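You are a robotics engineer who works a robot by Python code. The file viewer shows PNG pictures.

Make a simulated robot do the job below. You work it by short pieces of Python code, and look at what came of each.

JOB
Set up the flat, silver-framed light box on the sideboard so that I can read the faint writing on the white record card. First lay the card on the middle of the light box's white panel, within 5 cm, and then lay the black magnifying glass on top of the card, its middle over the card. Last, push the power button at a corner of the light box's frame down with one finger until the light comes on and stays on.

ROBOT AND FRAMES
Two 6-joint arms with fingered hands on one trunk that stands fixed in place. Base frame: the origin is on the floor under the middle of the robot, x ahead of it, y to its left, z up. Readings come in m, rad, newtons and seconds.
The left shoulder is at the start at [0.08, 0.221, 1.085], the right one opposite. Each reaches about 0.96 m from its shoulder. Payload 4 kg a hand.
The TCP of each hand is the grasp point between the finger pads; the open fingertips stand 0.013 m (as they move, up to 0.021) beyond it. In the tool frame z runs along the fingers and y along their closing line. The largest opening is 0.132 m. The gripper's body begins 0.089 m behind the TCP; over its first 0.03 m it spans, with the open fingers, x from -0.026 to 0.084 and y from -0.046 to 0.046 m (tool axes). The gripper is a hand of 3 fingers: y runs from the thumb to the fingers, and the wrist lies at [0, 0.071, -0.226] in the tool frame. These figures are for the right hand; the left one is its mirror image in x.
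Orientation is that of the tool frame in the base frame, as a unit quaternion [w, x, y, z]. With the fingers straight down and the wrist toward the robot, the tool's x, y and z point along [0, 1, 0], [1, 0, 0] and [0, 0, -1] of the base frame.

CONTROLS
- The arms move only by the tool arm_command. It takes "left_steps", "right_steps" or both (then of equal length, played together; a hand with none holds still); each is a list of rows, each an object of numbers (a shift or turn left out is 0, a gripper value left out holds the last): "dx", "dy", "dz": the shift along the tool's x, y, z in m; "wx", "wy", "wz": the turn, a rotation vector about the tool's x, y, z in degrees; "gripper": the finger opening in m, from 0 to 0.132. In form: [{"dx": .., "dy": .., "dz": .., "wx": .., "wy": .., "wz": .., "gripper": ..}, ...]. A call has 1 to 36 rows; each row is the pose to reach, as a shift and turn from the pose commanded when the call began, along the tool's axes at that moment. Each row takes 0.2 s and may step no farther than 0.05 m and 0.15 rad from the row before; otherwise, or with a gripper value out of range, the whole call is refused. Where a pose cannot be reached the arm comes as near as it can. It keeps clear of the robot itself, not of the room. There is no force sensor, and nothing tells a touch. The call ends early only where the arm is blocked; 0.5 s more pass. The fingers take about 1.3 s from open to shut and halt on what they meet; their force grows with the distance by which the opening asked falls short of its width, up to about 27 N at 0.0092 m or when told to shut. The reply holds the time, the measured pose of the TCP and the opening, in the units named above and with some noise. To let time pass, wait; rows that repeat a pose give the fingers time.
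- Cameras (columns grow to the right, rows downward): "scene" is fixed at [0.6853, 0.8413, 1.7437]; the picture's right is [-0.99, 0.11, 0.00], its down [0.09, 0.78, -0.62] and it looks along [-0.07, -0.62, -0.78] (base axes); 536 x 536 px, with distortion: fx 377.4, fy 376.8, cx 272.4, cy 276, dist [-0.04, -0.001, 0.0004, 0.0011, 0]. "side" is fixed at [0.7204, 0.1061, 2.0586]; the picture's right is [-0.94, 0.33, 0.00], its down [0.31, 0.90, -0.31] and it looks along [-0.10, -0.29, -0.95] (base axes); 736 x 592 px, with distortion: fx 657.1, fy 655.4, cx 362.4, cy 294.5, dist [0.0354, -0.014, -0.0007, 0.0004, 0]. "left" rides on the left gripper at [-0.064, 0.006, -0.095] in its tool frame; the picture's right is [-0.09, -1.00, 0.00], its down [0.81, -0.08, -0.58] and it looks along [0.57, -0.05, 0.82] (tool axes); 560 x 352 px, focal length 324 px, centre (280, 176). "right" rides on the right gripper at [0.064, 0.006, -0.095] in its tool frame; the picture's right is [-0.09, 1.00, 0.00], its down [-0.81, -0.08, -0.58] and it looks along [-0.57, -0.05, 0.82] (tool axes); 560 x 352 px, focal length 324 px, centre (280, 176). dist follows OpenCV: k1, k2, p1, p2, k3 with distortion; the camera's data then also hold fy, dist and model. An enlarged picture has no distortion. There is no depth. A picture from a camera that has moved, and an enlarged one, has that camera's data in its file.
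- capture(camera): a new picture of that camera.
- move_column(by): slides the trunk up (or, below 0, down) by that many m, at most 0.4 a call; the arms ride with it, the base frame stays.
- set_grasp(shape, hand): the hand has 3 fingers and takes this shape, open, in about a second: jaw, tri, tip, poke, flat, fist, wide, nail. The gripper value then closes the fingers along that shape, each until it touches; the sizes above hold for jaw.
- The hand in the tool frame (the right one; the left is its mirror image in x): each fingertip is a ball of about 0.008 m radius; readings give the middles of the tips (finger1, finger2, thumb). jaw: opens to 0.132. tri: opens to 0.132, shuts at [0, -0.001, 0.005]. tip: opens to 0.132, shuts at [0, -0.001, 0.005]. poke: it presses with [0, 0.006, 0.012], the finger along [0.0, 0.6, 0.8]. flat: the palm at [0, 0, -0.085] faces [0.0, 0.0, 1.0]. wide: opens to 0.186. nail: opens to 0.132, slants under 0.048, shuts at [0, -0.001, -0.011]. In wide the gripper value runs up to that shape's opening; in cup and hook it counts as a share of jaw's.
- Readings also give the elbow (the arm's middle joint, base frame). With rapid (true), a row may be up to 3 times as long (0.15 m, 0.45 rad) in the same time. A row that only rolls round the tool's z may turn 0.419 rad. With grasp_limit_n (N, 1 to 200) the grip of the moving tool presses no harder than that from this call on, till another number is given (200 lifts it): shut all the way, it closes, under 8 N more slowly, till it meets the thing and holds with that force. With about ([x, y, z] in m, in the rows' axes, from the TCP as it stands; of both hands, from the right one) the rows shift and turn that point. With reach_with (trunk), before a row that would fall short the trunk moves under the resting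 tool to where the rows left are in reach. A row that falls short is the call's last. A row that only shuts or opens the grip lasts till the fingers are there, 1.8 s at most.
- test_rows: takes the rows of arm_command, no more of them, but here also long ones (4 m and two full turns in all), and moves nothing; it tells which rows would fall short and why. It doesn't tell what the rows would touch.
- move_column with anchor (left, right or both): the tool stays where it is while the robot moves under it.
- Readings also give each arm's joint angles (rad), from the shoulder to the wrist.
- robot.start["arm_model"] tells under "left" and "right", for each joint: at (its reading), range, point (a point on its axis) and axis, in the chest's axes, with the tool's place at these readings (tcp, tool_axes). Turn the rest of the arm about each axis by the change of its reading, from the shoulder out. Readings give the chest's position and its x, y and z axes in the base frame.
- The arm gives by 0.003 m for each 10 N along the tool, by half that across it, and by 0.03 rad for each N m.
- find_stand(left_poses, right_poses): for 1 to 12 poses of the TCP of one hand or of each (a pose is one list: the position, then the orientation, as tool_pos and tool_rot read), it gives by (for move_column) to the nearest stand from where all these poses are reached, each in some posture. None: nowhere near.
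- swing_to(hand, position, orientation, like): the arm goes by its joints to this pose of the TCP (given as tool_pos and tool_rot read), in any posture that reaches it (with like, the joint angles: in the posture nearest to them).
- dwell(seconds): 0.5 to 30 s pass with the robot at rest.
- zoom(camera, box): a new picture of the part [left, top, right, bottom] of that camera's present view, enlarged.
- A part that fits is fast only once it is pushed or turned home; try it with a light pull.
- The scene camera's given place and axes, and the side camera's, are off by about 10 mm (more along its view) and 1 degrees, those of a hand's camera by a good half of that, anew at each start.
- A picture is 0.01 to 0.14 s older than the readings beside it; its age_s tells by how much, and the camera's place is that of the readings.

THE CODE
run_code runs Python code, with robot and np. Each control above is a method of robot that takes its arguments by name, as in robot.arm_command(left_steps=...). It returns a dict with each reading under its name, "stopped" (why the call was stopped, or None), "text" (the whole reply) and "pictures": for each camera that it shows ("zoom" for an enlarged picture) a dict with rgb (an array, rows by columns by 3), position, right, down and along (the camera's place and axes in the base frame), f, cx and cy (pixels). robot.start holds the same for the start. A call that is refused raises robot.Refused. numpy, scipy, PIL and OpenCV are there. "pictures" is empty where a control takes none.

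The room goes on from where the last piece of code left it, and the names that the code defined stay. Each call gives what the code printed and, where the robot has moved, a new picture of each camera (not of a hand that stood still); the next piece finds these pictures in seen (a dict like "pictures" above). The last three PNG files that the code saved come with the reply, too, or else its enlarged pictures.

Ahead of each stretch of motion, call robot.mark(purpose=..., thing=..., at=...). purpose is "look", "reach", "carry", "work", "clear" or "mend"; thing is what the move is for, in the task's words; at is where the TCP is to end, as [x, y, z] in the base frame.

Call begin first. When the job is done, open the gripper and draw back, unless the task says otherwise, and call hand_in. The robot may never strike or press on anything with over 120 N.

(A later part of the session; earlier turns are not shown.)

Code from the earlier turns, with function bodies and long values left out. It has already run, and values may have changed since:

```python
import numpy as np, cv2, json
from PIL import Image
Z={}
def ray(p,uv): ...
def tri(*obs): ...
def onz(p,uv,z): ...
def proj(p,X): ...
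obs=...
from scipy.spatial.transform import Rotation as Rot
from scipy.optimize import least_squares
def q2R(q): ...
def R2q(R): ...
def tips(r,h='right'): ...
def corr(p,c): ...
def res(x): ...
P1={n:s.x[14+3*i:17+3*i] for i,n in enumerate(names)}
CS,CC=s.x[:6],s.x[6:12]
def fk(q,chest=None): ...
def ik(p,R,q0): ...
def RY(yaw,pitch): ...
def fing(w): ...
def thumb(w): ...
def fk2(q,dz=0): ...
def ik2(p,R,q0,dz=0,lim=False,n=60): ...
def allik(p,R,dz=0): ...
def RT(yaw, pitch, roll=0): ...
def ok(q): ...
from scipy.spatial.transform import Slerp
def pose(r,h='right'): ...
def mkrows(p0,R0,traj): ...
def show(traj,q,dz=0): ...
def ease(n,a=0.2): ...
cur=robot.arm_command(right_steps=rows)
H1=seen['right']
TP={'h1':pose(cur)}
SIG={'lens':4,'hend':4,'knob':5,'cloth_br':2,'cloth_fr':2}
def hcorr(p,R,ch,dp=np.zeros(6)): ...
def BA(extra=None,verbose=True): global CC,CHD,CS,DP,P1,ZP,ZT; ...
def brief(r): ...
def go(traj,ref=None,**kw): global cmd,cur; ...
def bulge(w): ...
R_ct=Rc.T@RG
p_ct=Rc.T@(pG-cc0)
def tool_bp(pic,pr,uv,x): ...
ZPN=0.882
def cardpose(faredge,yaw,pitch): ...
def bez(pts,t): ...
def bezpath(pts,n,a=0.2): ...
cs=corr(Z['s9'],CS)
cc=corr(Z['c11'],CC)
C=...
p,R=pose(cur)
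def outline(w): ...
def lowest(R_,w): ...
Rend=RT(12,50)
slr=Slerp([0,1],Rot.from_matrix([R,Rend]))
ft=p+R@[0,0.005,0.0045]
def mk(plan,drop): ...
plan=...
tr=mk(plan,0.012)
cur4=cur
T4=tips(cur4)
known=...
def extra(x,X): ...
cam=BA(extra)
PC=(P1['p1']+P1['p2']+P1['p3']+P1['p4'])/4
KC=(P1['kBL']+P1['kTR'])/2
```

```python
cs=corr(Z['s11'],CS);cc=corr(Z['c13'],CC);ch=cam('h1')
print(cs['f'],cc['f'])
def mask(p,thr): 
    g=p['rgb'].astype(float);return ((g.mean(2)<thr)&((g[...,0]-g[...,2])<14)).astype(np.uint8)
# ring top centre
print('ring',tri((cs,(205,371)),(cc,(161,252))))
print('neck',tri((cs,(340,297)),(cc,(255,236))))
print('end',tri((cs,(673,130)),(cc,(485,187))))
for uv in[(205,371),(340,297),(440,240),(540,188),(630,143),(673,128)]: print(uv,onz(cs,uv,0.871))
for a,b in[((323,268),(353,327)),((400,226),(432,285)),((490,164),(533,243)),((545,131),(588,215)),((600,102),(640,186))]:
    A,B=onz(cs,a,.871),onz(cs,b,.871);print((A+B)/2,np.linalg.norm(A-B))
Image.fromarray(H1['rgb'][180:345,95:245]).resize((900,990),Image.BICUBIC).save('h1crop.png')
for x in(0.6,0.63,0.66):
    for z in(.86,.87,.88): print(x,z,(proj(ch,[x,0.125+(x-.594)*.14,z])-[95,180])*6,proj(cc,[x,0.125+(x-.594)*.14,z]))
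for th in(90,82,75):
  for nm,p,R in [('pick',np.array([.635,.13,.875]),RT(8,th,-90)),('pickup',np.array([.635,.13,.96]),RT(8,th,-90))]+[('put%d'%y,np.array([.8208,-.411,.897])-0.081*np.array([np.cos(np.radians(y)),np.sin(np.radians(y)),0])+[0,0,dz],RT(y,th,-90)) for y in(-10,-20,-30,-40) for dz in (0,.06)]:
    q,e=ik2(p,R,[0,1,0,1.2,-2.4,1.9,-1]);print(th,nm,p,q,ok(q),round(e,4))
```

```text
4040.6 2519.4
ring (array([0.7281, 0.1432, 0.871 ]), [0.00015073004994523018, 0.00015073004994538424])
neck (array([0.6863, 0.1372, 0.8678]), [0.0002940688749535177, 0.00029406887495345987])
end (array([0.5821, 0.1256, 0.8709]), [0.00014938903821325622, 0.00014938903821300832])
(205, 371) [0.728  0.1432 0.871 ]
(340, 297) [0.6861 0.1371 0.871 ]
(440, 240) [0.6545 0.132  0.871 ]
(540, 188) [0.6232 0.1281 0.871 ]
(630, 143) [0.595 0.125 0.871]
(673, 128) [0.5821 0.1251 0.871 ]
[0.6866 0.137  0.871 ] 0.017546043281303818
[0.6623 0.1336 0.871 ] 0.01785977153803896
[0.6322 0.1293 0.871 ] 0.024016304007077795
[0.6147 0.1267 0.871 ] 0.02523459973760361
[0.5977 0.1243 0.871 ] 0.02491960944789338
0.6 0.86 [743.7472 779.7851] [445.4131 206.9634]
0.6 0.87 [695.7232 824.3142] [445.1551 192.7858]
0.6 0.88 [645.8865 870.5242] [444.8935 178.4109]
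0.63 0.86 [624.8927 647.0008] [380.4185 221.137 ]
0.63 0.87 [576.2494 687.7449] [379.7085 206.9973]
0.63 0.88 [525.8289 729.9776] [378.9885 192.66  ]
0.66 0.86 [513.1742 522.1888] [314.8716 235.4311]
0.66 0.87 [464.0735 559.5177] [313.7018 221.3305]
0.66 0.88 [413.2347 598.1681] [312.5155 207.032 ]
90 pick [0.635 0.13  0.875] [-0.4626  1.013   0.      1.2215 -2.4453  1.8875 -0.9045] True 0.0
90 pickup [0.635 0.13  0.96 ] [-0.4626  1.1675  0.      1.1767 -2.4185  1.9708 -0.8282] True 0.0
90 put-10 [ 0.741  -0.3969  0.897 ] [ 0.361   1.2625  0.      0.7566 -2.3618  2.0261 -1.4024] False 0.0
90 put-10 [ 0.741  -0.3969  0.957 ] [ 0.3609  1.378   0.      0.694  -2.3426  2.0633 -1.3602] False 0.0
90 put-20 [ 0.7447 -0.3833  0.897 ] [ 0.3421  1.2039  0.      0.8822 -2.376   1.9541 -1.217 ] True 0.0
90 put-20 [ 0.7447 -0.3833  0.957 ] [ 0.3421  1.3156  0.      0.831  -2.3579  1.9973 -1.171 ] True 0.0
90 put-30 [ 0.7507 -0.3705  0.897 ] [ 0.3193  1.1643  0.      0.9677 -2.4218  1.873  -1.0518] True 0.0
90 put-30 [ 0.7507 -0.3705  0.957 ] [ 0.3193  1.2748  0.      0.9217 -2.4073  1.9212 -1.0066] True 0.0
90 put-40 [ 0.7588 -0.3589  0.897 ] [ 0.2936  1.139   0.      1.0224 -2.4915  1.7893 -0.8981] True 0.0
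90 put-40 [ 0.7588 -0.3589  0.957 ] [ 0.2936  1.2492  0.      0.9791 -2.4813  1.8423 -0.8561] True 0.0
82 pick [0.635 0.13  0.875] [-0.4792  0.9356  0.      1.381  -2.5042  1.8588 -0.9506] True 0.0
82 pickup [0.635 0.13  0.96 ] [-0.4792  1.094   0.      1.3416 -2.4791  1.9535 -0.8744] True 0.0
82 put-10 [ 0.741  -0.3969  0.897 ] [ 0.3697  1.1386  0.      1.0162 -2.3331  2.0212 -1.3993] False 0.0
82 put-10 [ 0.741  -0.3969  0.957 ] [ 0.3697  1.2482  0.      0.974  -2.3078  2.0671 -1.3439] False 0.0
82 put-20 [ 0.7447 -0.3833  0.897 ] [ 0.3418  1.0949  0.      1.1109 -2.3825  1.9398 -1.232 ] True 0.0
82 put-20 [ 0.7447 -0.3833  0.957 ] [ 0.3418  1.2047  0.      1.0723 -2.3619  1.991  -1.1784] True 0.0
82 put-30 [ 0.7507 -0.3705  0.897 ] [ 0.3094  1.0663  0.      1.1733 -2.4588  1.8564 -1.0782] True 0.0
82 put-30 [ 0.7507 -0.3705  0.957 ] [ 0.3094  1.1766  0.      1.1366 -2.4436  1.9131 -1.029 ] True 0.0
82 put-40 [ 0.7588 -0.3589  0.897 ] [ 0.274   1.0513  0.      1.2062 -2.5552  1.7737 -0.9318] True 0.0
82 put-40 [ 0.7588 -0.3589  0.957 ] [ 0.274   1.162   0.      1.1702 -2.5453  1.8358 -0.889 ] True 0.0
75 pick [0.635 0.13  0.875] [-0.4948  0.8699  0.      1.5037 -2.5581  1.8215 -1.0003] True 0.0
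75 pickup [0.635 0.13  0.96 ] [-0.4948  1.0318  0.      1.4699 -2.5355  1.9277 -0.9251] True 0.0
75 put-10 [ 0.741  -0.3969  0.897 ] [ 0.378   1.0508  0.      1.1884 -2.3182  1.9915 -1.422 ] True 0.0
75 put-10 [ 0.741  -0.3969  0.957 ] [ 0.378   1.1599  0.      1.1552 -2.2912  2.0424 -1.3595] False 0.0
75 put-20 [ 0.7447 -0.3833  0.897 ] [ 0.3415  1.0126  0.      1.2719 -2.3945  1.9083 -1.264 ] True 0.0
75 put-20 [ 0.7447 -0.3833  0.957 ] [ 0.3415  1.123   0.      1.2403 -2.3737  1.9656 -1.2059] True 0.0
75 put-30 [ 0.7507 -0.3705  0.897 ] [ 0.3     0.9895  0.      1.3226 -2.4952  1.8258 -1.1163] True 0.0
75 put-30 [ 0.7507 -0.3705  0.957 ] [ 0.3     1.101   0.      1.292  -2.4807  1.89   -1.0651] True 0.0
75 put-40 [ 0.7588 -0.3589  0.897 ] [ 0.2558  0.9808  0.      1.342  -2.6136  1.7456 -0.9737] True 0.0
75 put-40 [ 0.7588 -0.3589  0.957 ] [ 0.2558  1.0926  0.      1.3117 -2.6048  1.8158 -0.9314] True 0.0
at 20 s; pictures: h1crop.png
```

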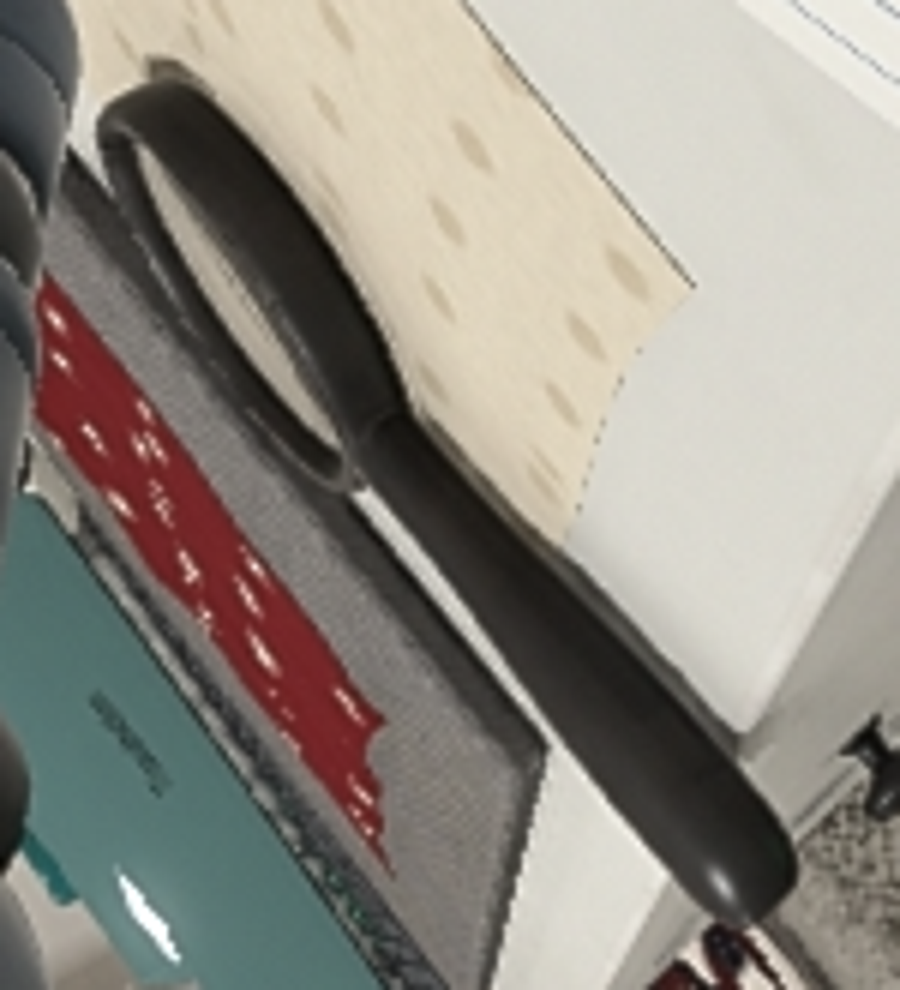

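```python
p,R=pose(cur)
Rm=RT(7.6,87,-90);HG=np.array([0.631,0.1292,0.8695])
pm=HG-Rm@[0,0,0.004]
phv=pm+[0,0,0.035]
X,e=bezpath([p,p+[-0.04,0.04,0.09],phv+[0,-0.09,0.10],phv],17,0.22)
slr=Slerp([0,1],Rot.from_matrix([R,Rm]))
tr=[(x,slr(np.clip((s-0.03)/0.9,0,1)).as_matrix(),0.132+(0.06-0.132)*np.clip((s-0.15)/0.6,0,1)) for x,s in zip(X,e)]
show(tr,np.array(cur['right_joint angles']))
print([round(x[2]+min((R_@fing(w))[2],(R_@thumb(w))[2])-0.012,3) for x,R_,w in tr])
t=robot.test_rows(right_steps=mkrows(p,R,tr))['text'];print(t)
if 'every row is in reach' in t:
    robot.mark(purpose='reach',thing='black magnifying glass',at=phv.tolist())
    go(tr)
    Z['s12']=robot.zoom(camera='side',box=[335,450,495,578])['pictures']['zoom']
    Z['c14']=robot.zoom(camera='scene',box=[205,210,305,310])['pictures']['zoom']
```

```text
[ 0.771 -0.393  0.954] st 0.009 0.003 [ 0.4   0.77  1.67 -2.48  1.17 -0.41] True elb [ 0.35 -0.33  0.84] wr [ 0.58 -0.43  1.08] 0.132
[ 0.762 -0.377  0.968] st 0.022 0.051 [ 0.39  0.79  1.7  -2.48  1.23 -0.41] True elb [ 0.35 -0.33  0.85] wr [ 0.57 -0.42  1.1 ] 0.132
[ 0.75  -0.35   0.982] st 0.033 0.102 [ 0.36  0.81  1.74 -2.45  1.34 -0.43] True elb [ 0.36 -0.33  0.86] wr [ 0.57 -0.41  1.12] 0.132
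[ 0.736 -0.313  0.991] st 0.041 0.125 [ 0.32  0.83  1.77 -2.42  1.44 -0.45] True elb [ 0.37 -0.32  0.86] wr [ 0.56 -0.38  1.14] 0.128
[ 0.724 -0.274  0.997] st 0.041 0.125 [ 0.27  0.85  1.8  -2.4   1.54 -0.47] True elb [ 0.38 -0.3   0.87] wr [ 0.56 -0.35  1.15] 0.119
[ 0.712 -0.235  1.   ] st 0.041 0.125 [ 0.21  0.87  1.81 -2.38  1.63 -0.49] True elb [ 0.38 -0.29  0.87] wr [ 0.57 -0.32  1.16] 0.111
[ 0.7   -0.196  1.   ] st 0.041 0.125 [ 0.14  0.89  1.81 -2.36  1.7  -0.51] True elb [ 0.39 -0.27  0.88] wr [ 0.57 -0.29  1.17] 0.103
[ 0.689 -0.157  0.998] st 0.041 0.125 [ 0.07  0.91  1.8  -2.36  1.77 -0.53] True elb [ 0.4  -0.24  0.89] wr [ 0.58 -0.26  1.18] 0.094
[ 0.679 -0.118  0.995] st 0.041 0.125 [-0.    0.93  1.78 -2.35  1.83 -0.56] True elb [ 0.4  -0.22  0.89] wr [ 0.58 -0.22  1.19] 0.086
[ 0.669 -0.079  0.99 ] st 0.041 0.125 [-0.08  0.95  1.74 -2.35  1.89 -0.59] True elb [ 0.41 -0.2   0.9 ] wr [ 0.59 -0.18  1.19] 0.077
[ 0.66  -0.04   0.983] st 0.041 0.125 [-0.16  0.97  1.69 -2.36  1.93 -0.63] True elb [ 0.41 -0.17  0.9 ] wr [ 0.6  -0.14  1.19] 0.069
[ 0.651 -0.001  0.973] st 0.041 0.125 [-0.24  0.99  1.62 -2.37  1.96 -0.68] True elb [ 0.4  -0.14  0.91] wr [ 0.61 -0.1   1.19] 0.061
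[0.643 0.037 0.962] st 0.041 0.125 [-0.31  1.01  1.53 -2.38  1.98 -0.73] True elb [ 0.4  -0.12  0.92] wr [ 0.62 -0.05  1.18] 0.06
[0.637 0.074 0.946] st 0.041 0.125 [-0.38  1.03  1.43 -2.4   2.   -0.8 ] True elb [ 0.4  -0.09  0.93] wr [ 0.62 -0.    1.17] 0.06
[0.633 0.103 0.93 ] st 0.033 0.081 [-0.43  1.05  1.34 -2.42  1.99 -0.86] True elb [ 0.39 -0.08  0.93] wr [0.63 0.03 1.16] 0.06
[0.631 0.121 0.917] st 0.022 0.000 [-0.46  1.04  1.31 -2.45  1.94 -0.87] True elb [ 0.39 -0.07  0.93] wr [0.63 0.05 1.14] 0.06
[0.631 0.129 0.908] st 0.012 0.000 [-0.47  1.03  1.3  -2.46  1.92 -0.87] True elb [ 0.38 -0.07  0.93] wr [0.63 0.06 1.13] 0.06
[np.float64(0.891), np.float64(0.905), np.float64(0.921), np.float64(0.935), np.float64(0.946), np.float64(0.954), np.float64(0.959), np.float64(0.962), np.float64(0.963), np.float64(0.961), np.float64(0.958), np.float64(0.951), np.float64(0.942), np.float64(0.928), np.float64(0.913), np.float64(0.9), np.float64(0.892)]
every row is in reach
right fingertips at the last pose, as now bent (base frame): [[0.65, 0.057, 0.904], [0.626, 0.056, 0.902], [0.618, 0.201, 0.904]]
t 24.1 stopped None 
pos [0.629, 0.1289, 0.9077] rot [0.0, 0.997, 0.068, 0.024] w 0.0603 
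tips [[0.0115, 0.0385, 0.0055], [-0.0122, 0.0381, 0.0048], [0.0003, -0.0391, 0.0046]] 
 [[0.6459 0.0923 0.9029]
 [0.6223 0.0895 0.9024]
 [0.6242 0.1677 0.903 ]] 
q [-0.471, 1.025, 0.0, 1.325, -2.452, 1.943, -0.86] chest [0.0029, 0.0018, 1.0849]
  | right joints allow a turn about the tool's z of: [0.698, -0.175]
meas-cmd [-0.0018 -0.0003 -0.0008] [-0.2196  0.2274  0.1987]
at 24 s; pictures: scene, right, side, 050_zoom.png, 051_zoom.png
```

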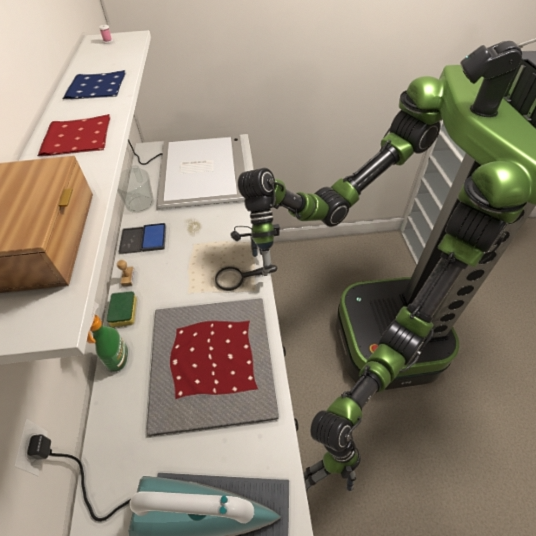

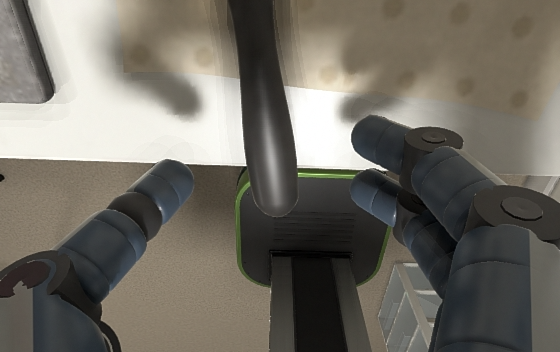

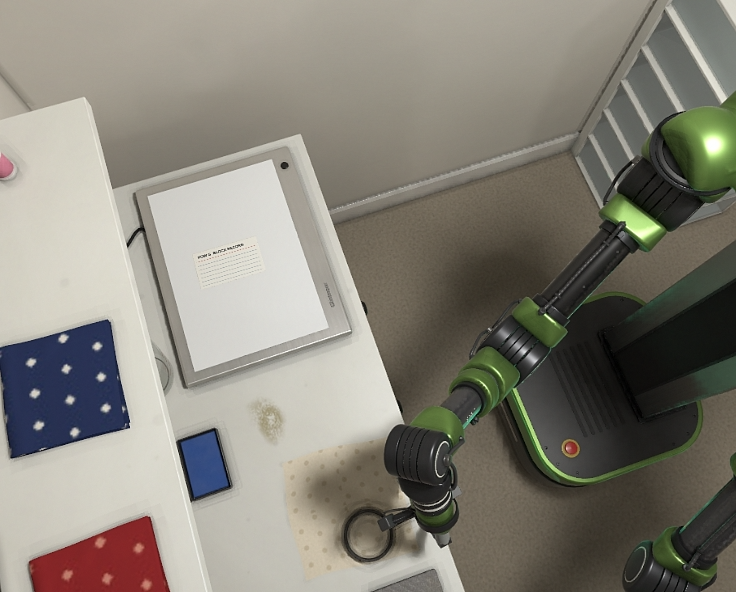

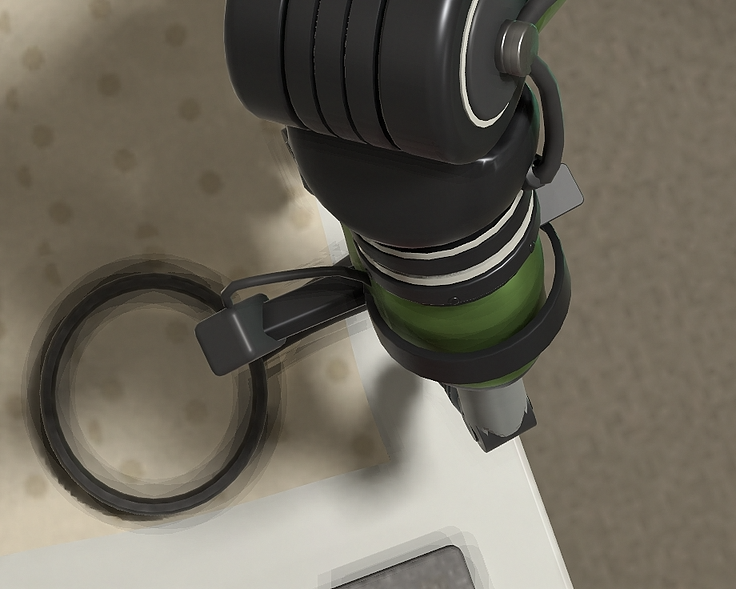

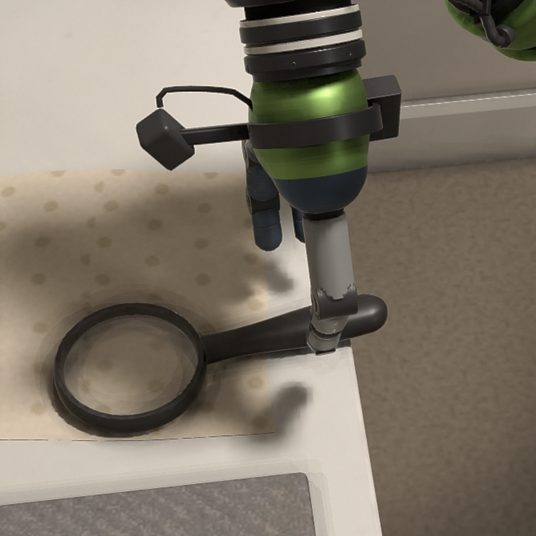

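```python
Z['h5']=seen['right'];p,R=pose(cur);ch=hcorr(Z['h5'],R,CHD)
for uv in[(250,0),(258,60),(267,120),(273,180),(277,216)]: print('handle',onz(ch,uv,.8695))
for uv in[(122,72),(236,78),(290,86),(360,93),(440,104)]: print('cloth',onz(ch,uv,.8605))
for uv in[(50,159),(220,165),(330,168)]: print('edge',onz(ch,uv,.86))
print(proj(ch,[.66,.1333,.8695]),proj(ch,HG),proj(ch,[.595,.125,.8695]))
```

```text
handle [0.6862 0.1378 0.8695]
handle [0.6644 0.1347 0.8695]
handle [0.6381 0.1305 0.8695]
handle [0.6056 0.1269 0.8695]
handle [0.5823 0.124  0.8695]
cloth [0.6549 0.1961 0.8605]
cloth [0.6542 0.1451 0.8605]
cloth [0.6515 0.1204 0.8605]
cloth [0.6494 0.0877 0.8605]
cloth [0.6456 0.0488 0.8605]
edge [0.6083 0.2436 0.86  ]
edge [0.6079 0.1551 0.86  ]
edge [0.6083 0.0967 0.86  ]
[261.2799  71.0161] [269.504  134.3634] [275.9677 197.0714]
at 24 s; pictures: none, as the robot has not moved
```

```python
p,R=pose(cur)
g=np.array([0.6312,0.1293,0.8738])
tr=[(p+(g-p)*0.35,Rm,0.056),(p+(g-p)*0.75,Rm,0.05),(p+(g-p)*0.95,Rm,0.046),(g,Rm,0.04),(g-[0,0,0.001],Rm,0.03),(g-[0,0,0.001],Rm,0.0)]
robot.mark(purpose='reach',thing='black magnifying glass',at=tr[-1][0].tolist())
go(tr,grasp_limit_n=25)
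Z['c15']=robot.zoom(camera='scene',box=[205,220,295,310])['pictures']['zoom']
```

```text
t 26.6 stopped None 
pos [0.6309, 0.1292, 0.8737] rot [-0.002, 0.997, 0.068, 0.029] w 0.0254 
tips [[0.0125, 0.018, 0.0041], [-0.012, 0.0193, 0.0038], [0.0, -0.0151, 0.0021]] 
 [[0.6459 0.1131 0.8703]
 [0.6219 0.1085 0.8692]
 [0.629  0.1442 0.8716]] 
q [-0.469, 0.963, 0.0, 1.335, -2.466, 1.895, -0.902] chest [0.0028, 0.0017, 1.0849]
  | right joints allow a turn about the tool's z of: [0.698, -0.175]
meas-cmd [-0.0003 -0.0001  0.0009] [ 0.047  -0.3291  0.2037]
at 27 s; pictures: scene, right, side, 054_zoom.png
```

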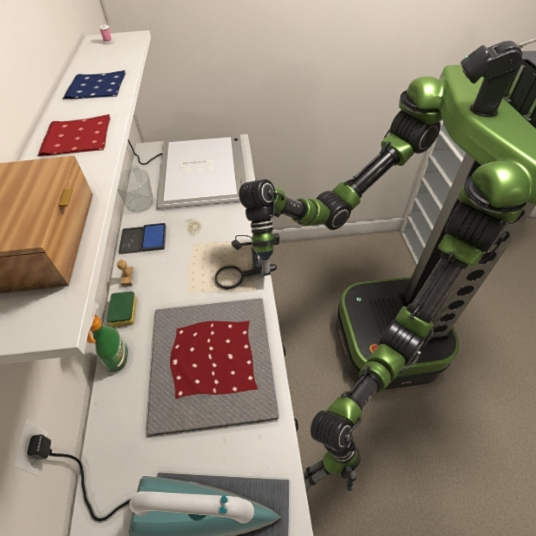

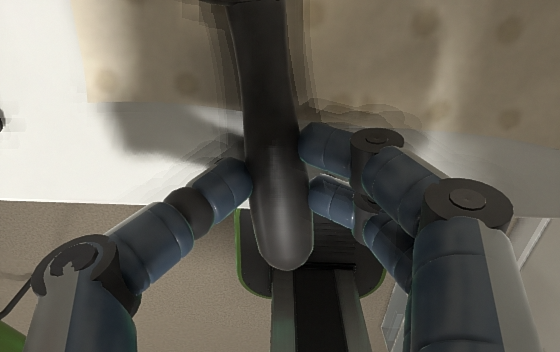

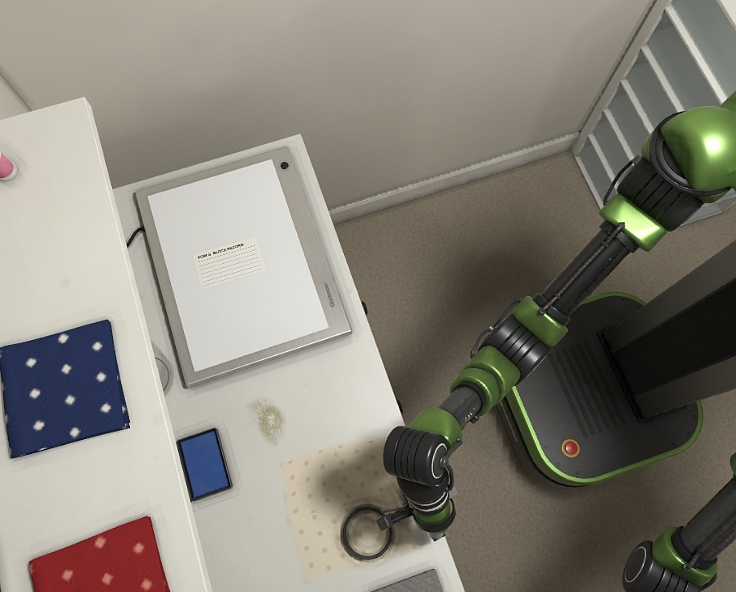

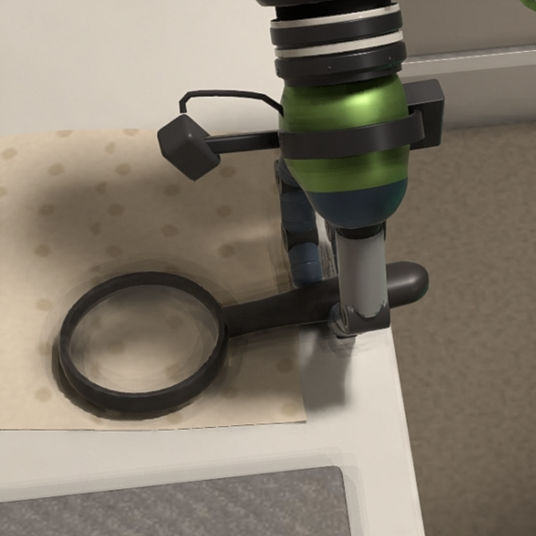

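```python
Z['h6']=seen['right'];cur6=cur
p,R=pose(cur)
tr=[(p+d,R,None) for d in([0,0,.006],[0,0,.018],[0.001,-.003,.034],[0.002,-.007,.044])]
robot.mark(purpose='carry',thing='black magnifying glass',at=tr[-1][0].tolist())
go(tr)
Z['c16']=robot.zoom(camera='scene',box=[205,215,295,305])['pictures']['zoom']
Z['s13']=robot.zoom(camera='side',box=[325,470,475,590])['pictures']['zoom']
```

```text
t 27.9 stopped None 
pos [0.6316, 0.1219, 0.9165] rot [-0.002, 0.997, 0.069, 0.026] w 0.0251 
tips [[0.0125, 0.018, 0.0041], [-0.012, 0.0193, 0.0038], [0.0, -0.0151, 0.0021]] 
 [[0.6467 0.1058 0.9131]
 [0.6226 0.1012 0.9121]
 [0.6296 0.1369 0.9144]] 
q [-0.457, 1.037, 0.0, 1.33, -2.44, 1.953, -0.862] chest [0.003, 0.0018, 1.0849]
  | right joints allow a turn about the tool's z of: [0.698, -0.175]
meas-cmd [-0.0013 -0.0003 -0.0012] [-0.0267  0.3427  0.115 ]
at 28 s; pictures: scene, right, side, 057_zoom.png, 058_zoom.png
```

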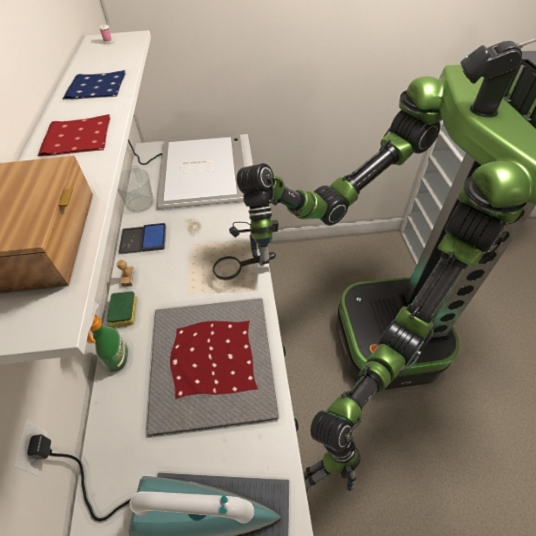

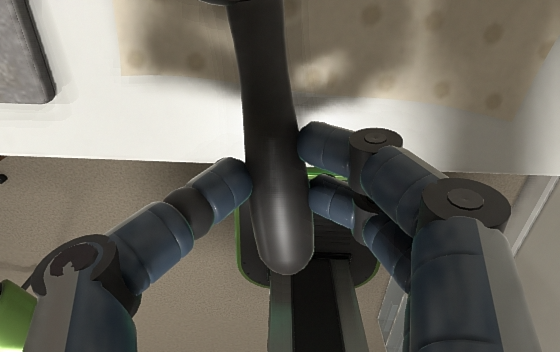

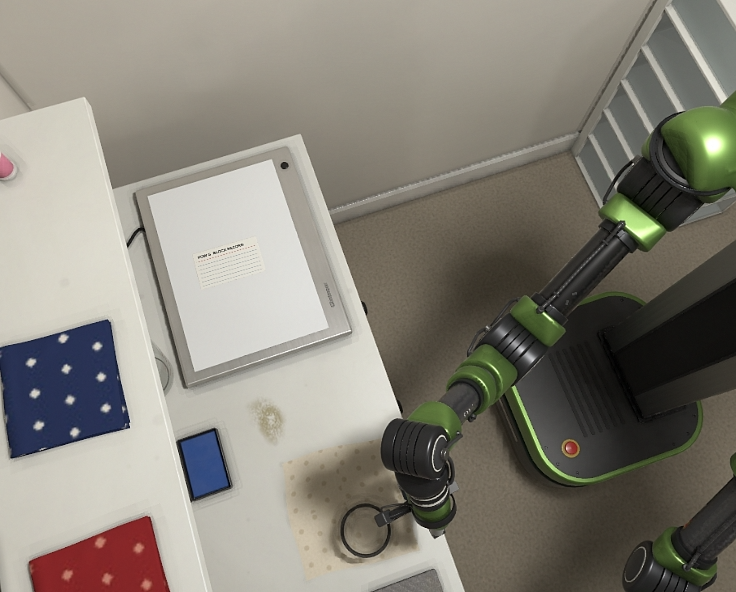

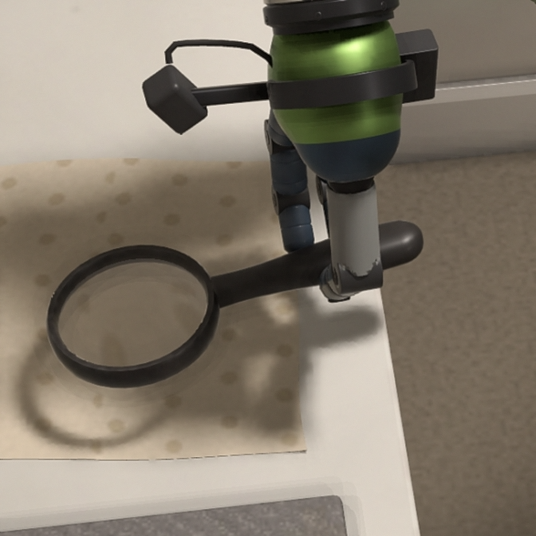

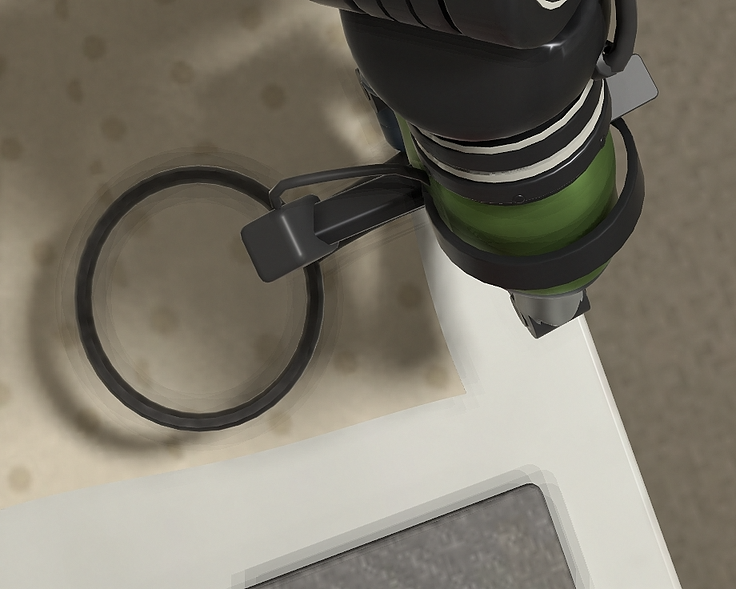

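```python
cs=corr(Z['s13'],CS);cc=corr(Z['c16'],CC);p,R=pose(cur)
# fit a short cylinder (the ring) to its outer silhouettes
def ringfit(views,c0):
    th=np.linspace(0,2*np.pi,180,endpoint=False)
    def f(x):
        Rr=Rot.from_rotvec([x[3],x[4],0]).as_matrix();r=[]
        pts=np.concatenate([np.c_[x[5]*np.cos(th),x[5]*np.sin(th),np.full(180,h)] for h in(-0.0055,0.0055)])@Rr.T+x[:3]
        for c,uvs in views:
            d=pts-c['position'];U=np.c_[c['cx']+c['f']*(d@c['right'])/(d@c['along']),c['cy']+c['f']*(d@c['down'])/(d@c['along'])]
            for n,v in uvs: r.append((U@np.array(n,float)).max()-v)
        return np.r_[r,(x[5]-0.0442)/0.0005]
    s=least_squares(f,np.r_[c0,0,0,.044],diff_step=None,x_scale=[.001]*3+[.02,.02,.001]);return s.x,s.fun
def support(pic,c0,rad,dirs,thr=62):
    g=cv2.GaussianBlur(pic['rgb'].astype(np.float32),(0,0),1.0);m=(g[...,0]<thr+10)&(g[...,0]-g[...,2]<16)
    ys,xs=np.nonzero(m);U=np.c_[xs,ys]+0.5;U=U[np.linalg.norm(U-c0,axis=1)<rad]
    return [((np.cos(a),np.sin(a)),float(np.sort(U@[np.cos(a),np.sin(a)])[-5])) for a in np.radians(dirs)]
v=[(cs,support(Z['s13'],[200,298],140,[40,70,90,120,150,180,210,240,270])),(cc,support(Z['c16'],[133,316],92,[50,70,90,120,150,180,210,240,270]))]
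x,fun=ringfit(v,[.728,.135,.905]);print(x,np.degrees(x[3:5]),fun)
v0=[(corr(Z['s11'],CS),support(Z['s11'],[205,371],168,[20,40,70,240,270,290])),(corr(Z['c13'],CC),support(Z['c13'],[161,260],102,[40,60,210,240,270,290]))]
x0_,fun=ringfit(v0,[.728,.143,.868]);print('at rest',x0_,np.degrees(x0_[3:5]),fun)
print('handle end',proj(cc,[.583,.118,.913]),tri((cc,(424,238)),(hcorr(seen['right'],R,CHD),(288,274))))
print('lens in tool',R.T@(x[:3]-p))
```

```text
[0.7288 0.1331 0.9042 0.0663 0.0945 0.0417] [3.8002 5.4153] [ 1.5596 -0.2377 -0.568  -0.4092 -0.3624 -0.0549 -0.6054 -0.219   1.2466
  0.3257 -0.6378  0.0457  1.1228  1.4028  1.3632  0.577  -0.0938  0.4483
 -4.9743]
at rest [0.7283 0.1431 0.8659 0.0338 0.0631 0.0418] [1.9362 3.6163] [-0.1444  0.0334  0.8849  1.217   0.1075 -0.4248  1.0512 -0.2517  0.8615
 -1.0761 -0.2661  1.205  -4.8361]
handle end [427.0626 248.515 ] (array([0.5834, 0.1127, 0.9163]), [0.0009176748897098233, 0.0009176748897098649])
lens in tool [0.097  0.0023 0.0174]
at 28 s; pictures: none, as the robot has not moved
```

```python
Lt=R.T@(x[:3]-p)
yawm=-22
Rp=RT(yawm,85,-90)
u=Rp@Lt;u[2]=0;u/=np.linalg.norm(u)
lens_t=KC+0.014*u
pp=lens_t-Rp@Lt;pp[2]=0.8950
print('put',pp,'lens',pp+Rp@Lt)
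pe=pp+[0,0,0.011]
X,e=bezpath([p,p+[0.01,-0.08,0.045],pe+[-0.015,0.08,0.065],pe],17,0.27)
slr=Slerp([0,1],Rot.from_matrix([R,Rp]))
tr=[(x_,slr(np.clip(s/0.8,0,1)).as_matrix(),None) for x_,s in zip(X,e)]
show(tr,np.array(cur['right_joint angles']))
t=robot.test_rows(right_steps=mkrows(p,R,tr))['text'];print(t)
if 'every row is in reach' in t:
    robot.mark(purpose='carry',thing='black magnifying glass',at=pe.tolist())
    go(tr)
    Z['s14']=robot.zoom(camera='side',box=[170,200,330,328])['pictures']['zoom']
    Z['c17']=robot.zoom(camera='scene',box=[165,120,255,210])['pictures']['zoom']
```

```text
put [ 0.7435 -0.3778  0.895 ] lens [ 0.8336 -0.4167  0.8862]
[0.633 0.113 0.921] st 0.007 0.013 [-0.45  1.04  1.32 -2.44  1.96 -0.86] True elb [ 0.39 -0.07  0.93] wr [0.63 0.04 1.15] None
[0.636 0.096 0.927] st 0.018 0.023 [-0.42  1.04  1.35 -2.43  1.98 -0.84] True elb [ 0.39 -0.08  0.93] wr [0.63 0.02 1.15] None
[0.641 0.071 0.934] st 0.027 0.033 [-0.38  1.03  1.39 -2.42  2.   -0.83] True elb [ 0.4  -0.09  0.93] wr [ 0.63 -0.    1.16] None
[0.648 0.037 0.941] st 0.035 0.044 [-0.33  1.03  1.43 -2.41  2.03 -0.81] False elb [ 0.4  -0.11  0.93] wr [ 0.64 -0.03  1.17] None
[0.656 0.    0.946] st 0.038 0.048 [-0.27  1.03  1.45 -2.39  2.05 -0.8 ] False elb [ 0.41 -0.13  0.92] wr [ 0.64 -0.07  1.17] None
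[ 0.664 -0.037  0.949] st 0.038 0.048 [-0.2   1.03  1.47 -2.38  2.07 -0.8 ] False elb [ 0.41 -0.15  0.92] wr [ 0.64 -0.11  1.17] None
[ 0.673 -0.074  0.951] st 0.038 0.048 [-0.14  1.03  1.48 -2.37  2.08 -0.81] False elb [ 0.42 -0.17  0.92] wr [ 0.65 -0.14  1.18] None
[ 0.682 -0.111  0.952] st 0.038 0.048 [-0.08  1.03  1.47 -2.37  2.08 -0.82] False elb [ 0.42 -0.2   0.93] wr [ 0.65 -0.18  1.18] None
[ 0.691 -0.148  0.952] st 0.038 0.048 [-0.01  1.04  1.46 -2.36  2.08 -0.84] False elb [ 0.42 -0.22  0.93] wr [ 0.66 -0.21  1.18] None
[ 0.699 -0.186  0.951] st 0.038 0.048 [ 0.05  1.04  1.43 -2.37  2.07 -0.86] False elb [ 0.42 -0.24  0.93] wr [ 0.66 -0.25  1.18] None
[ 0.708 -0.223  0.948] st 0.038 0.048 [ 0.11  1.06  1.39 -2.37  2.06 -0.89] False elb [ 0.42 -0.26  0.93] wr [ 0.67 -0.28  1.17] None
[ 0.717 -0.26   0.944] st 0.038 0.048 [ 0.16  1.07  1.35 -2.38  2.03 -0.92] False elb [ 0.42 -0.28  0.94] wr [ 0.67 -0.32  1.17] None
[ 0.726 -0.297  0.938] st 0.038 0.029 [ 0.22  1.08  1.28 -2.38  2.01 -0.98] False elb [ 0.42 -0.3   0.94] wr [ 0.68 -0.35  1.16] None
[ 0.733 -0.33   0.929] st 0.035 0.000 [ 0.27  1.11  1.2  -2.38  1.99 -1.05] True elb [ 0.42 -0.31  0.95] wr [ 0.69 -0.39  1.15] None
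[ 0.739 -0.354  0.92 ] st 0.027 0.000 [ 0.3   1.12  1.14 -2.38  1.97 -1.11] True elb [ 0.42 -0.33  0.96] wr [ 0.69 -0.41  1.14] None
[ 0.742 -0.37   0.912] st 0.018 0.000 [ 0.32  1.13  1.09 -2.38  1.96 -1.15] True elb [ 0.42 -0.33  0.96] wr [ 0.7  -0.43  1.14] None
[ 0.743 -0.378  0.906] st 0.010 0.000 [ 0.33  1.13  1.07 -2.38  1.95 -1.17] True elb [ 0.42 -0.34  0.96] wr [ 0.7  -0.44  1.13] None
right hand would fall short: row 4, 5, 6, 7, 8, 9, 10, 11, 12, 13, 14, 15, 16 (row 4: joint 5 at its end (1 is at the shoulder); short by 0.023 m and 0.035 rad; another posture of the arm reaches the last pose; with reach_with the robot looks for a place from which the rows are in reach)
right fingertips at the last pose, as now bent (base frame): [[0.747, -0.4, 0.903], [0.724, -0.392, 0.901], [0.748, -0.365, 0.904]]
at 28 s; pictures: scene, side
```

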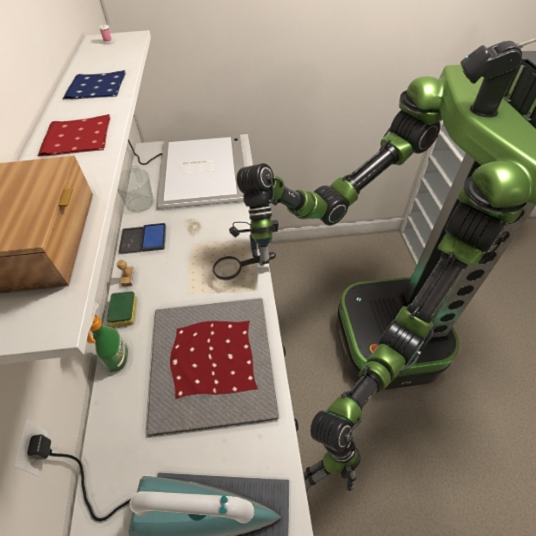

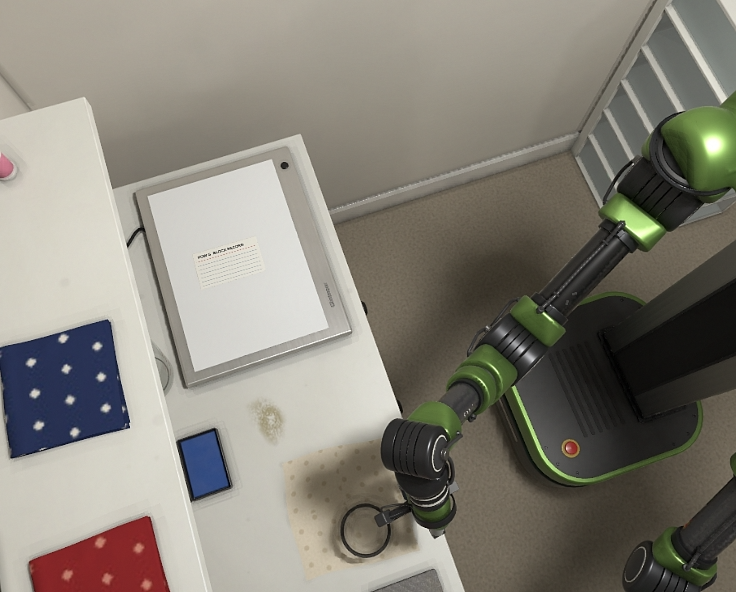

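```python
yawm=-26
Rp=RT(yawm,85,-90)
u=Rp@Lt;u[2]=0;u/=np.linalg.norm(u)
lens_t=KC+0.013*u
pp=lens_t-Rp@Lt;pp[2]=0.8950
print('put',pp,'lens',pp+Rp@Lt)
pe=pp+[0,0,0.011]
X,e=bezpath([p,p+[0.045,-0.08,0.04],pe+[-0.005,0.09,0.055],pe],17,0.27)
slr=Slerp([0,1],Rot.from_matrix([R,Rp]))
tr=[(x_,slr(1-(1-np.clip(s/0.75,0,1))**1.8).as_matrix(),None) for x_,s in zip(X,e)]
show(tr,np.array(cur['right_joint angles']))
t=robot.test_rows(right_steps=mkrows(p,R,tr))['text'];print(t)
if 'every row is in reach' in t:
    robot.mark(purpose='carry',thing='black magnifying glass',at=pe.tolist())
    go(tr)
    Z['s14']=robot.zoom(camera='side',box=[170,200,330,328])['pictures']['zoom']
    Z['c17']=robot.zoom(camera='scene',box=[165,120,255,210])['pictures']['zoom']
```

```text
put [ 0.7451 -0.372   0.895 ] lens [ 0.8323 -0.4171  0.8862]
[0.636 0.114 0.92 ] st 0.009 0.026 [-0.45  1.04  1.31 -2.45  1.94 -0.86] True elb [ 0.39 -0.07  0.93] wr [0.63 0.04 1.15] None
[0.643 0.098 0.925] st 0.018 0.048 [-0.42  1.04  1.33 -2.46  1.95 -0.83] True elb [ 0.39 -0.08  0.93] wr [0.63 0.03 1.15] None
[0.652 0.074 0.931] st 0.026 0.066 [-0.38  1.04  1.36 -2.47  1.95 -0.8 ] True elb [ 0.4  -0.09  0.93] wr [0.64 0.   1.16] None
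[0.662 0.042 0.937] st 0.034 0.081 [-0.33  1.04  1.39 -2.48  1.96 -0.77] True elb [ 0.4  -0.11  0.93] wr [ 0.64 -0.03  1.16] None
[0.673 0.006 0.941] st 0.038 0.080 [-0.28  1.03  1.42 -2.49  1.97 -0.75] True elb [ 0.41 -0.13  0.93] wr [ 0.65 -0.06  1.17] None
[ 0.682 -0.031  0.944] st 0.038 0.071 [-0.22  1.03  1.44 -2.5   1.97 -0.73] True elb [ 0.41 -0.15  0.93] wr [ 0.65 -0.1   1.17] None
[ 0.691 -0.067  0.946] st 0.038 0.062 [-0.16  1.03  1.45 -2.5   1.98 -0.73] True elb [ 0.42 -0.17  0.92] wr [ 0.65 -0.13  1.17] None
[ 0.7   -0.104  0.947] st 0.038 0.053 [-0.1   1.03  1.45 -2.5   1.98 -0.74] True elb [ 0.42 -0.19  0.93] wr [ 0.66 -0.16  1.17] None
[ 0.708 -0.141  0.947] st 0.038 0.043 [-0.04  1.03  1.44 -2.49  1.98 -0.75] True elb [ 0.42 -0.21  0.93] wr [ 0.66 -0.2   1.17] None
[ 0.715 -0.178  0.945] st 0.038 0.033 [ 0.02  1.04  1.42 -2.48  1.98 -0.78] True elb [ 0.42 -0.23  0.93] wr [ 0.67 -0.23  1.17] None
[ 0.722 -0.215  0.943] st 0.038 0.021 [ 0.08  1.05  1.38 -2.46  1.97 -0.82] True elb [ 0.42 -0.25  0.93] wr [ 0.67 -0.27  1.17] None
[ 0.729 -0.252  0.939] st 0.038 0.008 [ 0.14  1.07  1.33 -2.45  1.97 -0.87] True elb [ 0.42 -0.27  0.94] wr [ 0.68 -0.31  1.16] None
[ 0.735 -0.289  0.933] st 0.038 0.000 [ 0.2   1.08  1.27 -2.43  1.96 -0.94] True elb [ 0.42 -0.29  0.94] wr [ 0.69 -0.34  1.16] None
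[ 0.74  -0.322  0.926] st 0.034 0.000 [ 0.25  1.1   1.21 -2.42  1.95 -1.  ] True elb [ 0.42 -0.31  0.95] wr [ 0.69 -0.38  1.15] None
[ 0.743 -0.347  0.918] st 0.026 0.000 [ 0.29  1.11  1.15 -2.41  1.93 -1.05] True elb [ 0.42 -0.32  0.95] wr [ 0.69 -0.4   1.14] None
[ 0.744 -0.363  0.911] st 0.018 0.000 [ 0.31  1.12  1.12 -2.41  1.92 -1.09] True elb [ 0.42 -0.33  0.96] wr [ 0.7  -0.42  1.14] None
[ 0.745 -0.372  0.906] st 0.010 0.000 [ 0.32  1.12  1.1  -2.41  1.92 -1.11] True elb [ 0.42 -0.33  0.96] wr [ 0.7  -0.43  1.13] None
every row is in reach
right fingertips at the last pose, as now bent (base frame): [[0.747, -0.394, 0.903], [0.725, -0.385, 0.901], [0.751, -0.359, 0.904]]
t 31.8 stopped None 
pos [0.7445, -0.3724, 0.9052] rot [0.007, 0.973, -0.224, 0.045] w 0.0247 
tips [[0.0126, 0.0166, 0.004], [-0.0115, 0.0191, 0.004], [0.0001, -0.0161, 0.0025]] 
 [[ 0.7489 -0.393   0.9023]
 [ 0.7262 -0.3847  0.9   ]
 [ 0.7518 -0.358   0.9028]] 
q [0.33, 1.105, 0.0, 1.129, -2.398, 1.925, -1.1] chest [0.0037, 0.001, 1.0853]
  | right joints allow a turn about the tool's z of: [0.873, -0.175]
meas-cmd [-0.0006 -0.0004 -0.0008] [ 0.2454 -0.3526  0.0874]
at 32 s; pictures: scene, right, side, 064_zoom.png, 065_zoom.png
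```

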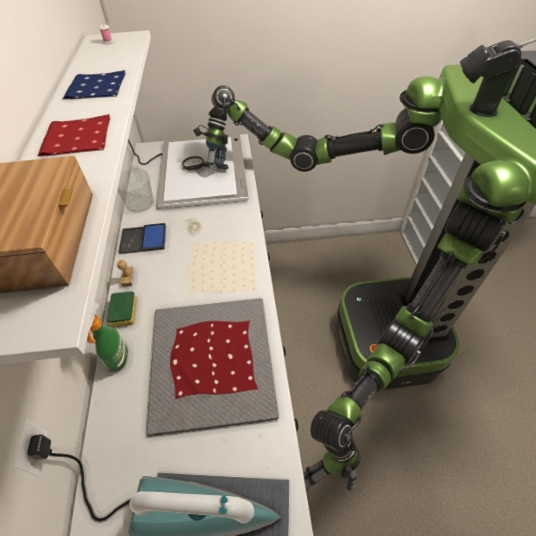

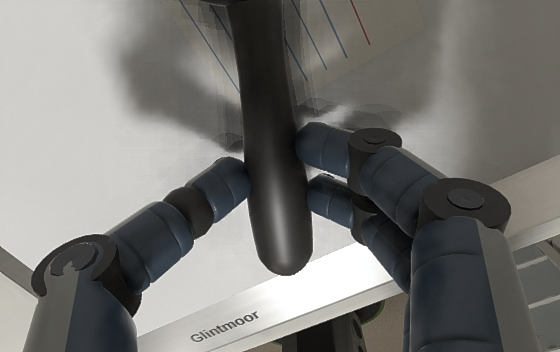

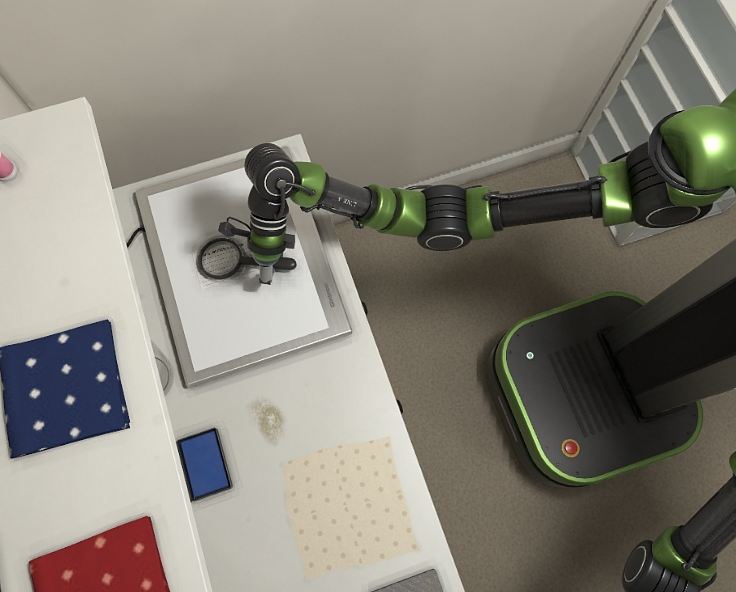

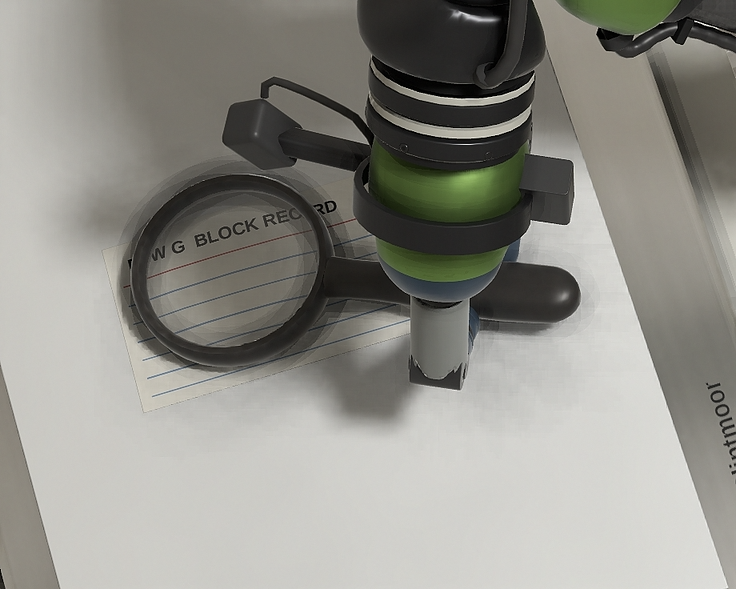

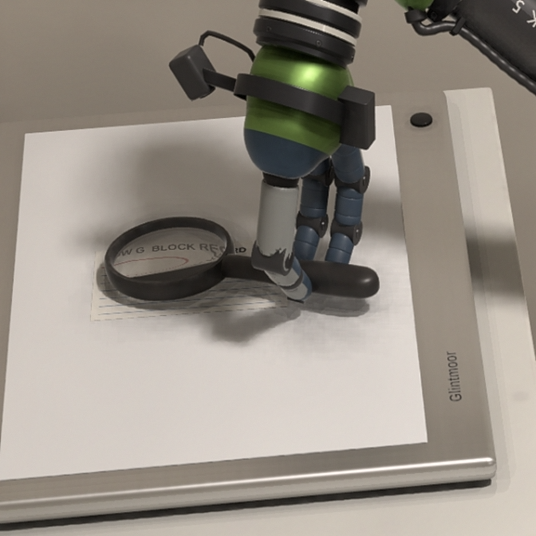

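```python
cs=corr(Z['s14'],CS);cc=corr(Z['c17'],CC);p,R=pose(cur)
L,e=tri((cs,(229,271)),(cc,(168,259)));print('lens',L,e,'pred',p+R@Lt,'card',KC)
print('end',tri((cs,(581,296)),(cc,(380,283))))
Z['s15']=robot.zoom(camera='side',box=[255,130,335,194])['pictures']['zoom']
print('btn',tri((corr(Z['s3'],CS),(439.5,95)),(cc,(421,119))))
```

```text
lens [ 0.8338 -0.4186  0.8923] [4.602431215567245e-05, 4.602431215601997e-05] pred [ 0.8319 -0.4173  0.8967] card [ 0.8208 -0.4111  0.8812]
end (array([ 0.6983, -0.3552,  0.9045]), [0.00028184338653061344, 0.00028184338653044474])
btn (array([ 0.6586, -0.5763,  0.8825]), [0.00032281022949626854, 0.0003228102294964427])
at 32 s; pictures: 067_zoom.png
```

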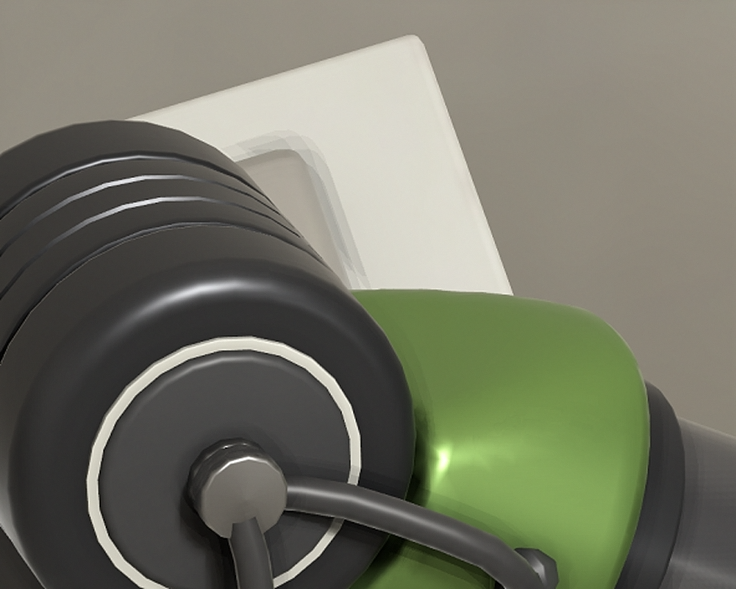

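```python
Rp2=RT(yawm,82.8,-90)
g=np.array([p[0]-0.002,p[1]+0.002,0.8952])
slr=Slerp([0,1],Rot.from_matrix([R,Rp2]))
tr=[(p+(g-p)*np.array([a,a,b]),slr(a).as_matrix(),None) for a,b in[(.6,.35),(1,.7),(1,.92),(1,1)]]
robot.mark(purpose='carry',thing='black magnifying glass',at=g.tolist())
go(tr)
p,R=pose(cur)
assert abs(p[2]-0.8952)<0.002 and cur['stopped'] is None
tr=[(p+[0,0,0.0003],R,0.032),(p+[0,0,0.001],R,0.042),(p+[0,0,0.004],R,0.052),(p+[0,0,0.016],R,0.058),(p+[-0.002,-0.003,0.036],R,0.06),(p+[-0.006,-0.012,0.054],R,0.06),(p+[-0.009,-0.02,0.062],R,0.06)]
robot.mark(purpose='clear',thing='black magnifying glass',at=tr[-1][0].tolist())
go(tr)
Z['s16']=robot.zoom(camera='side',box=[170,200,330,328])['pictures']['zoom']
Z['c18']=robot.zoom(camera='scene',box=[165,110,265,210])['pictures']['zoom']
```

```text
t 32.9 stopped None 
pos [0.7416, -0.3722, 0.8964] rot [0.016, 0.972, -0.225, 0.059] w 0.0246 
tips [[0.0126, 0.0166, 0.004], [-0.0115, 0.0191, 0.004], [0.0001, -0.0161, 0.0025]] 
 [[ 0.746  -0.3928  0.894 ]
 [ 0.7234 -0.3846  0.8911]
 [ 0.749  -0.3579  0.8939]] 
q [0.323, 1.065, 0.0, 1.19, -2.417, 1.92, -1.11] chest [0.0035, 0.0012, 1.0853]
  | right joints allow a turn about the tool's z of: [0.873, -0.175]
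meas-cmd [-0.0009 -0.0018  0.0012] [-0.1502  0.2875 -0.0831]
t 35.8 stopped None 
pos [0.7319, -0.3919, 0.9565] rot [0.016, 0.972, -0.225, 0.06] w 0.0597 
tips [[0.0125, 0.038, 0.0049], [-0.012, 0.039, 0.0049], [-0.0006, -0.0379, 0.0033]] 
 [[ 0.7269 -0.4318  0.9533]
 [ 0.7046 -0.422   0.9503]
 [ 0.7484 -0.3578  0.953 ]] 
q [0.358, 1.171, 0.0, 1.166, -2.379, 1.997, -1.07] chest [0.0034, 0.0011, 1.0853]
  | right joints allow a turn about the tool's z of: [0.873, 0.0]
meas-cmd [-0.0007  0.0003 -0.0019] [-0.0258 -0.1115  0.0018]
at 36 s; pictures: scene, right, side, 070_zoom.png, 071_zoom.png
```

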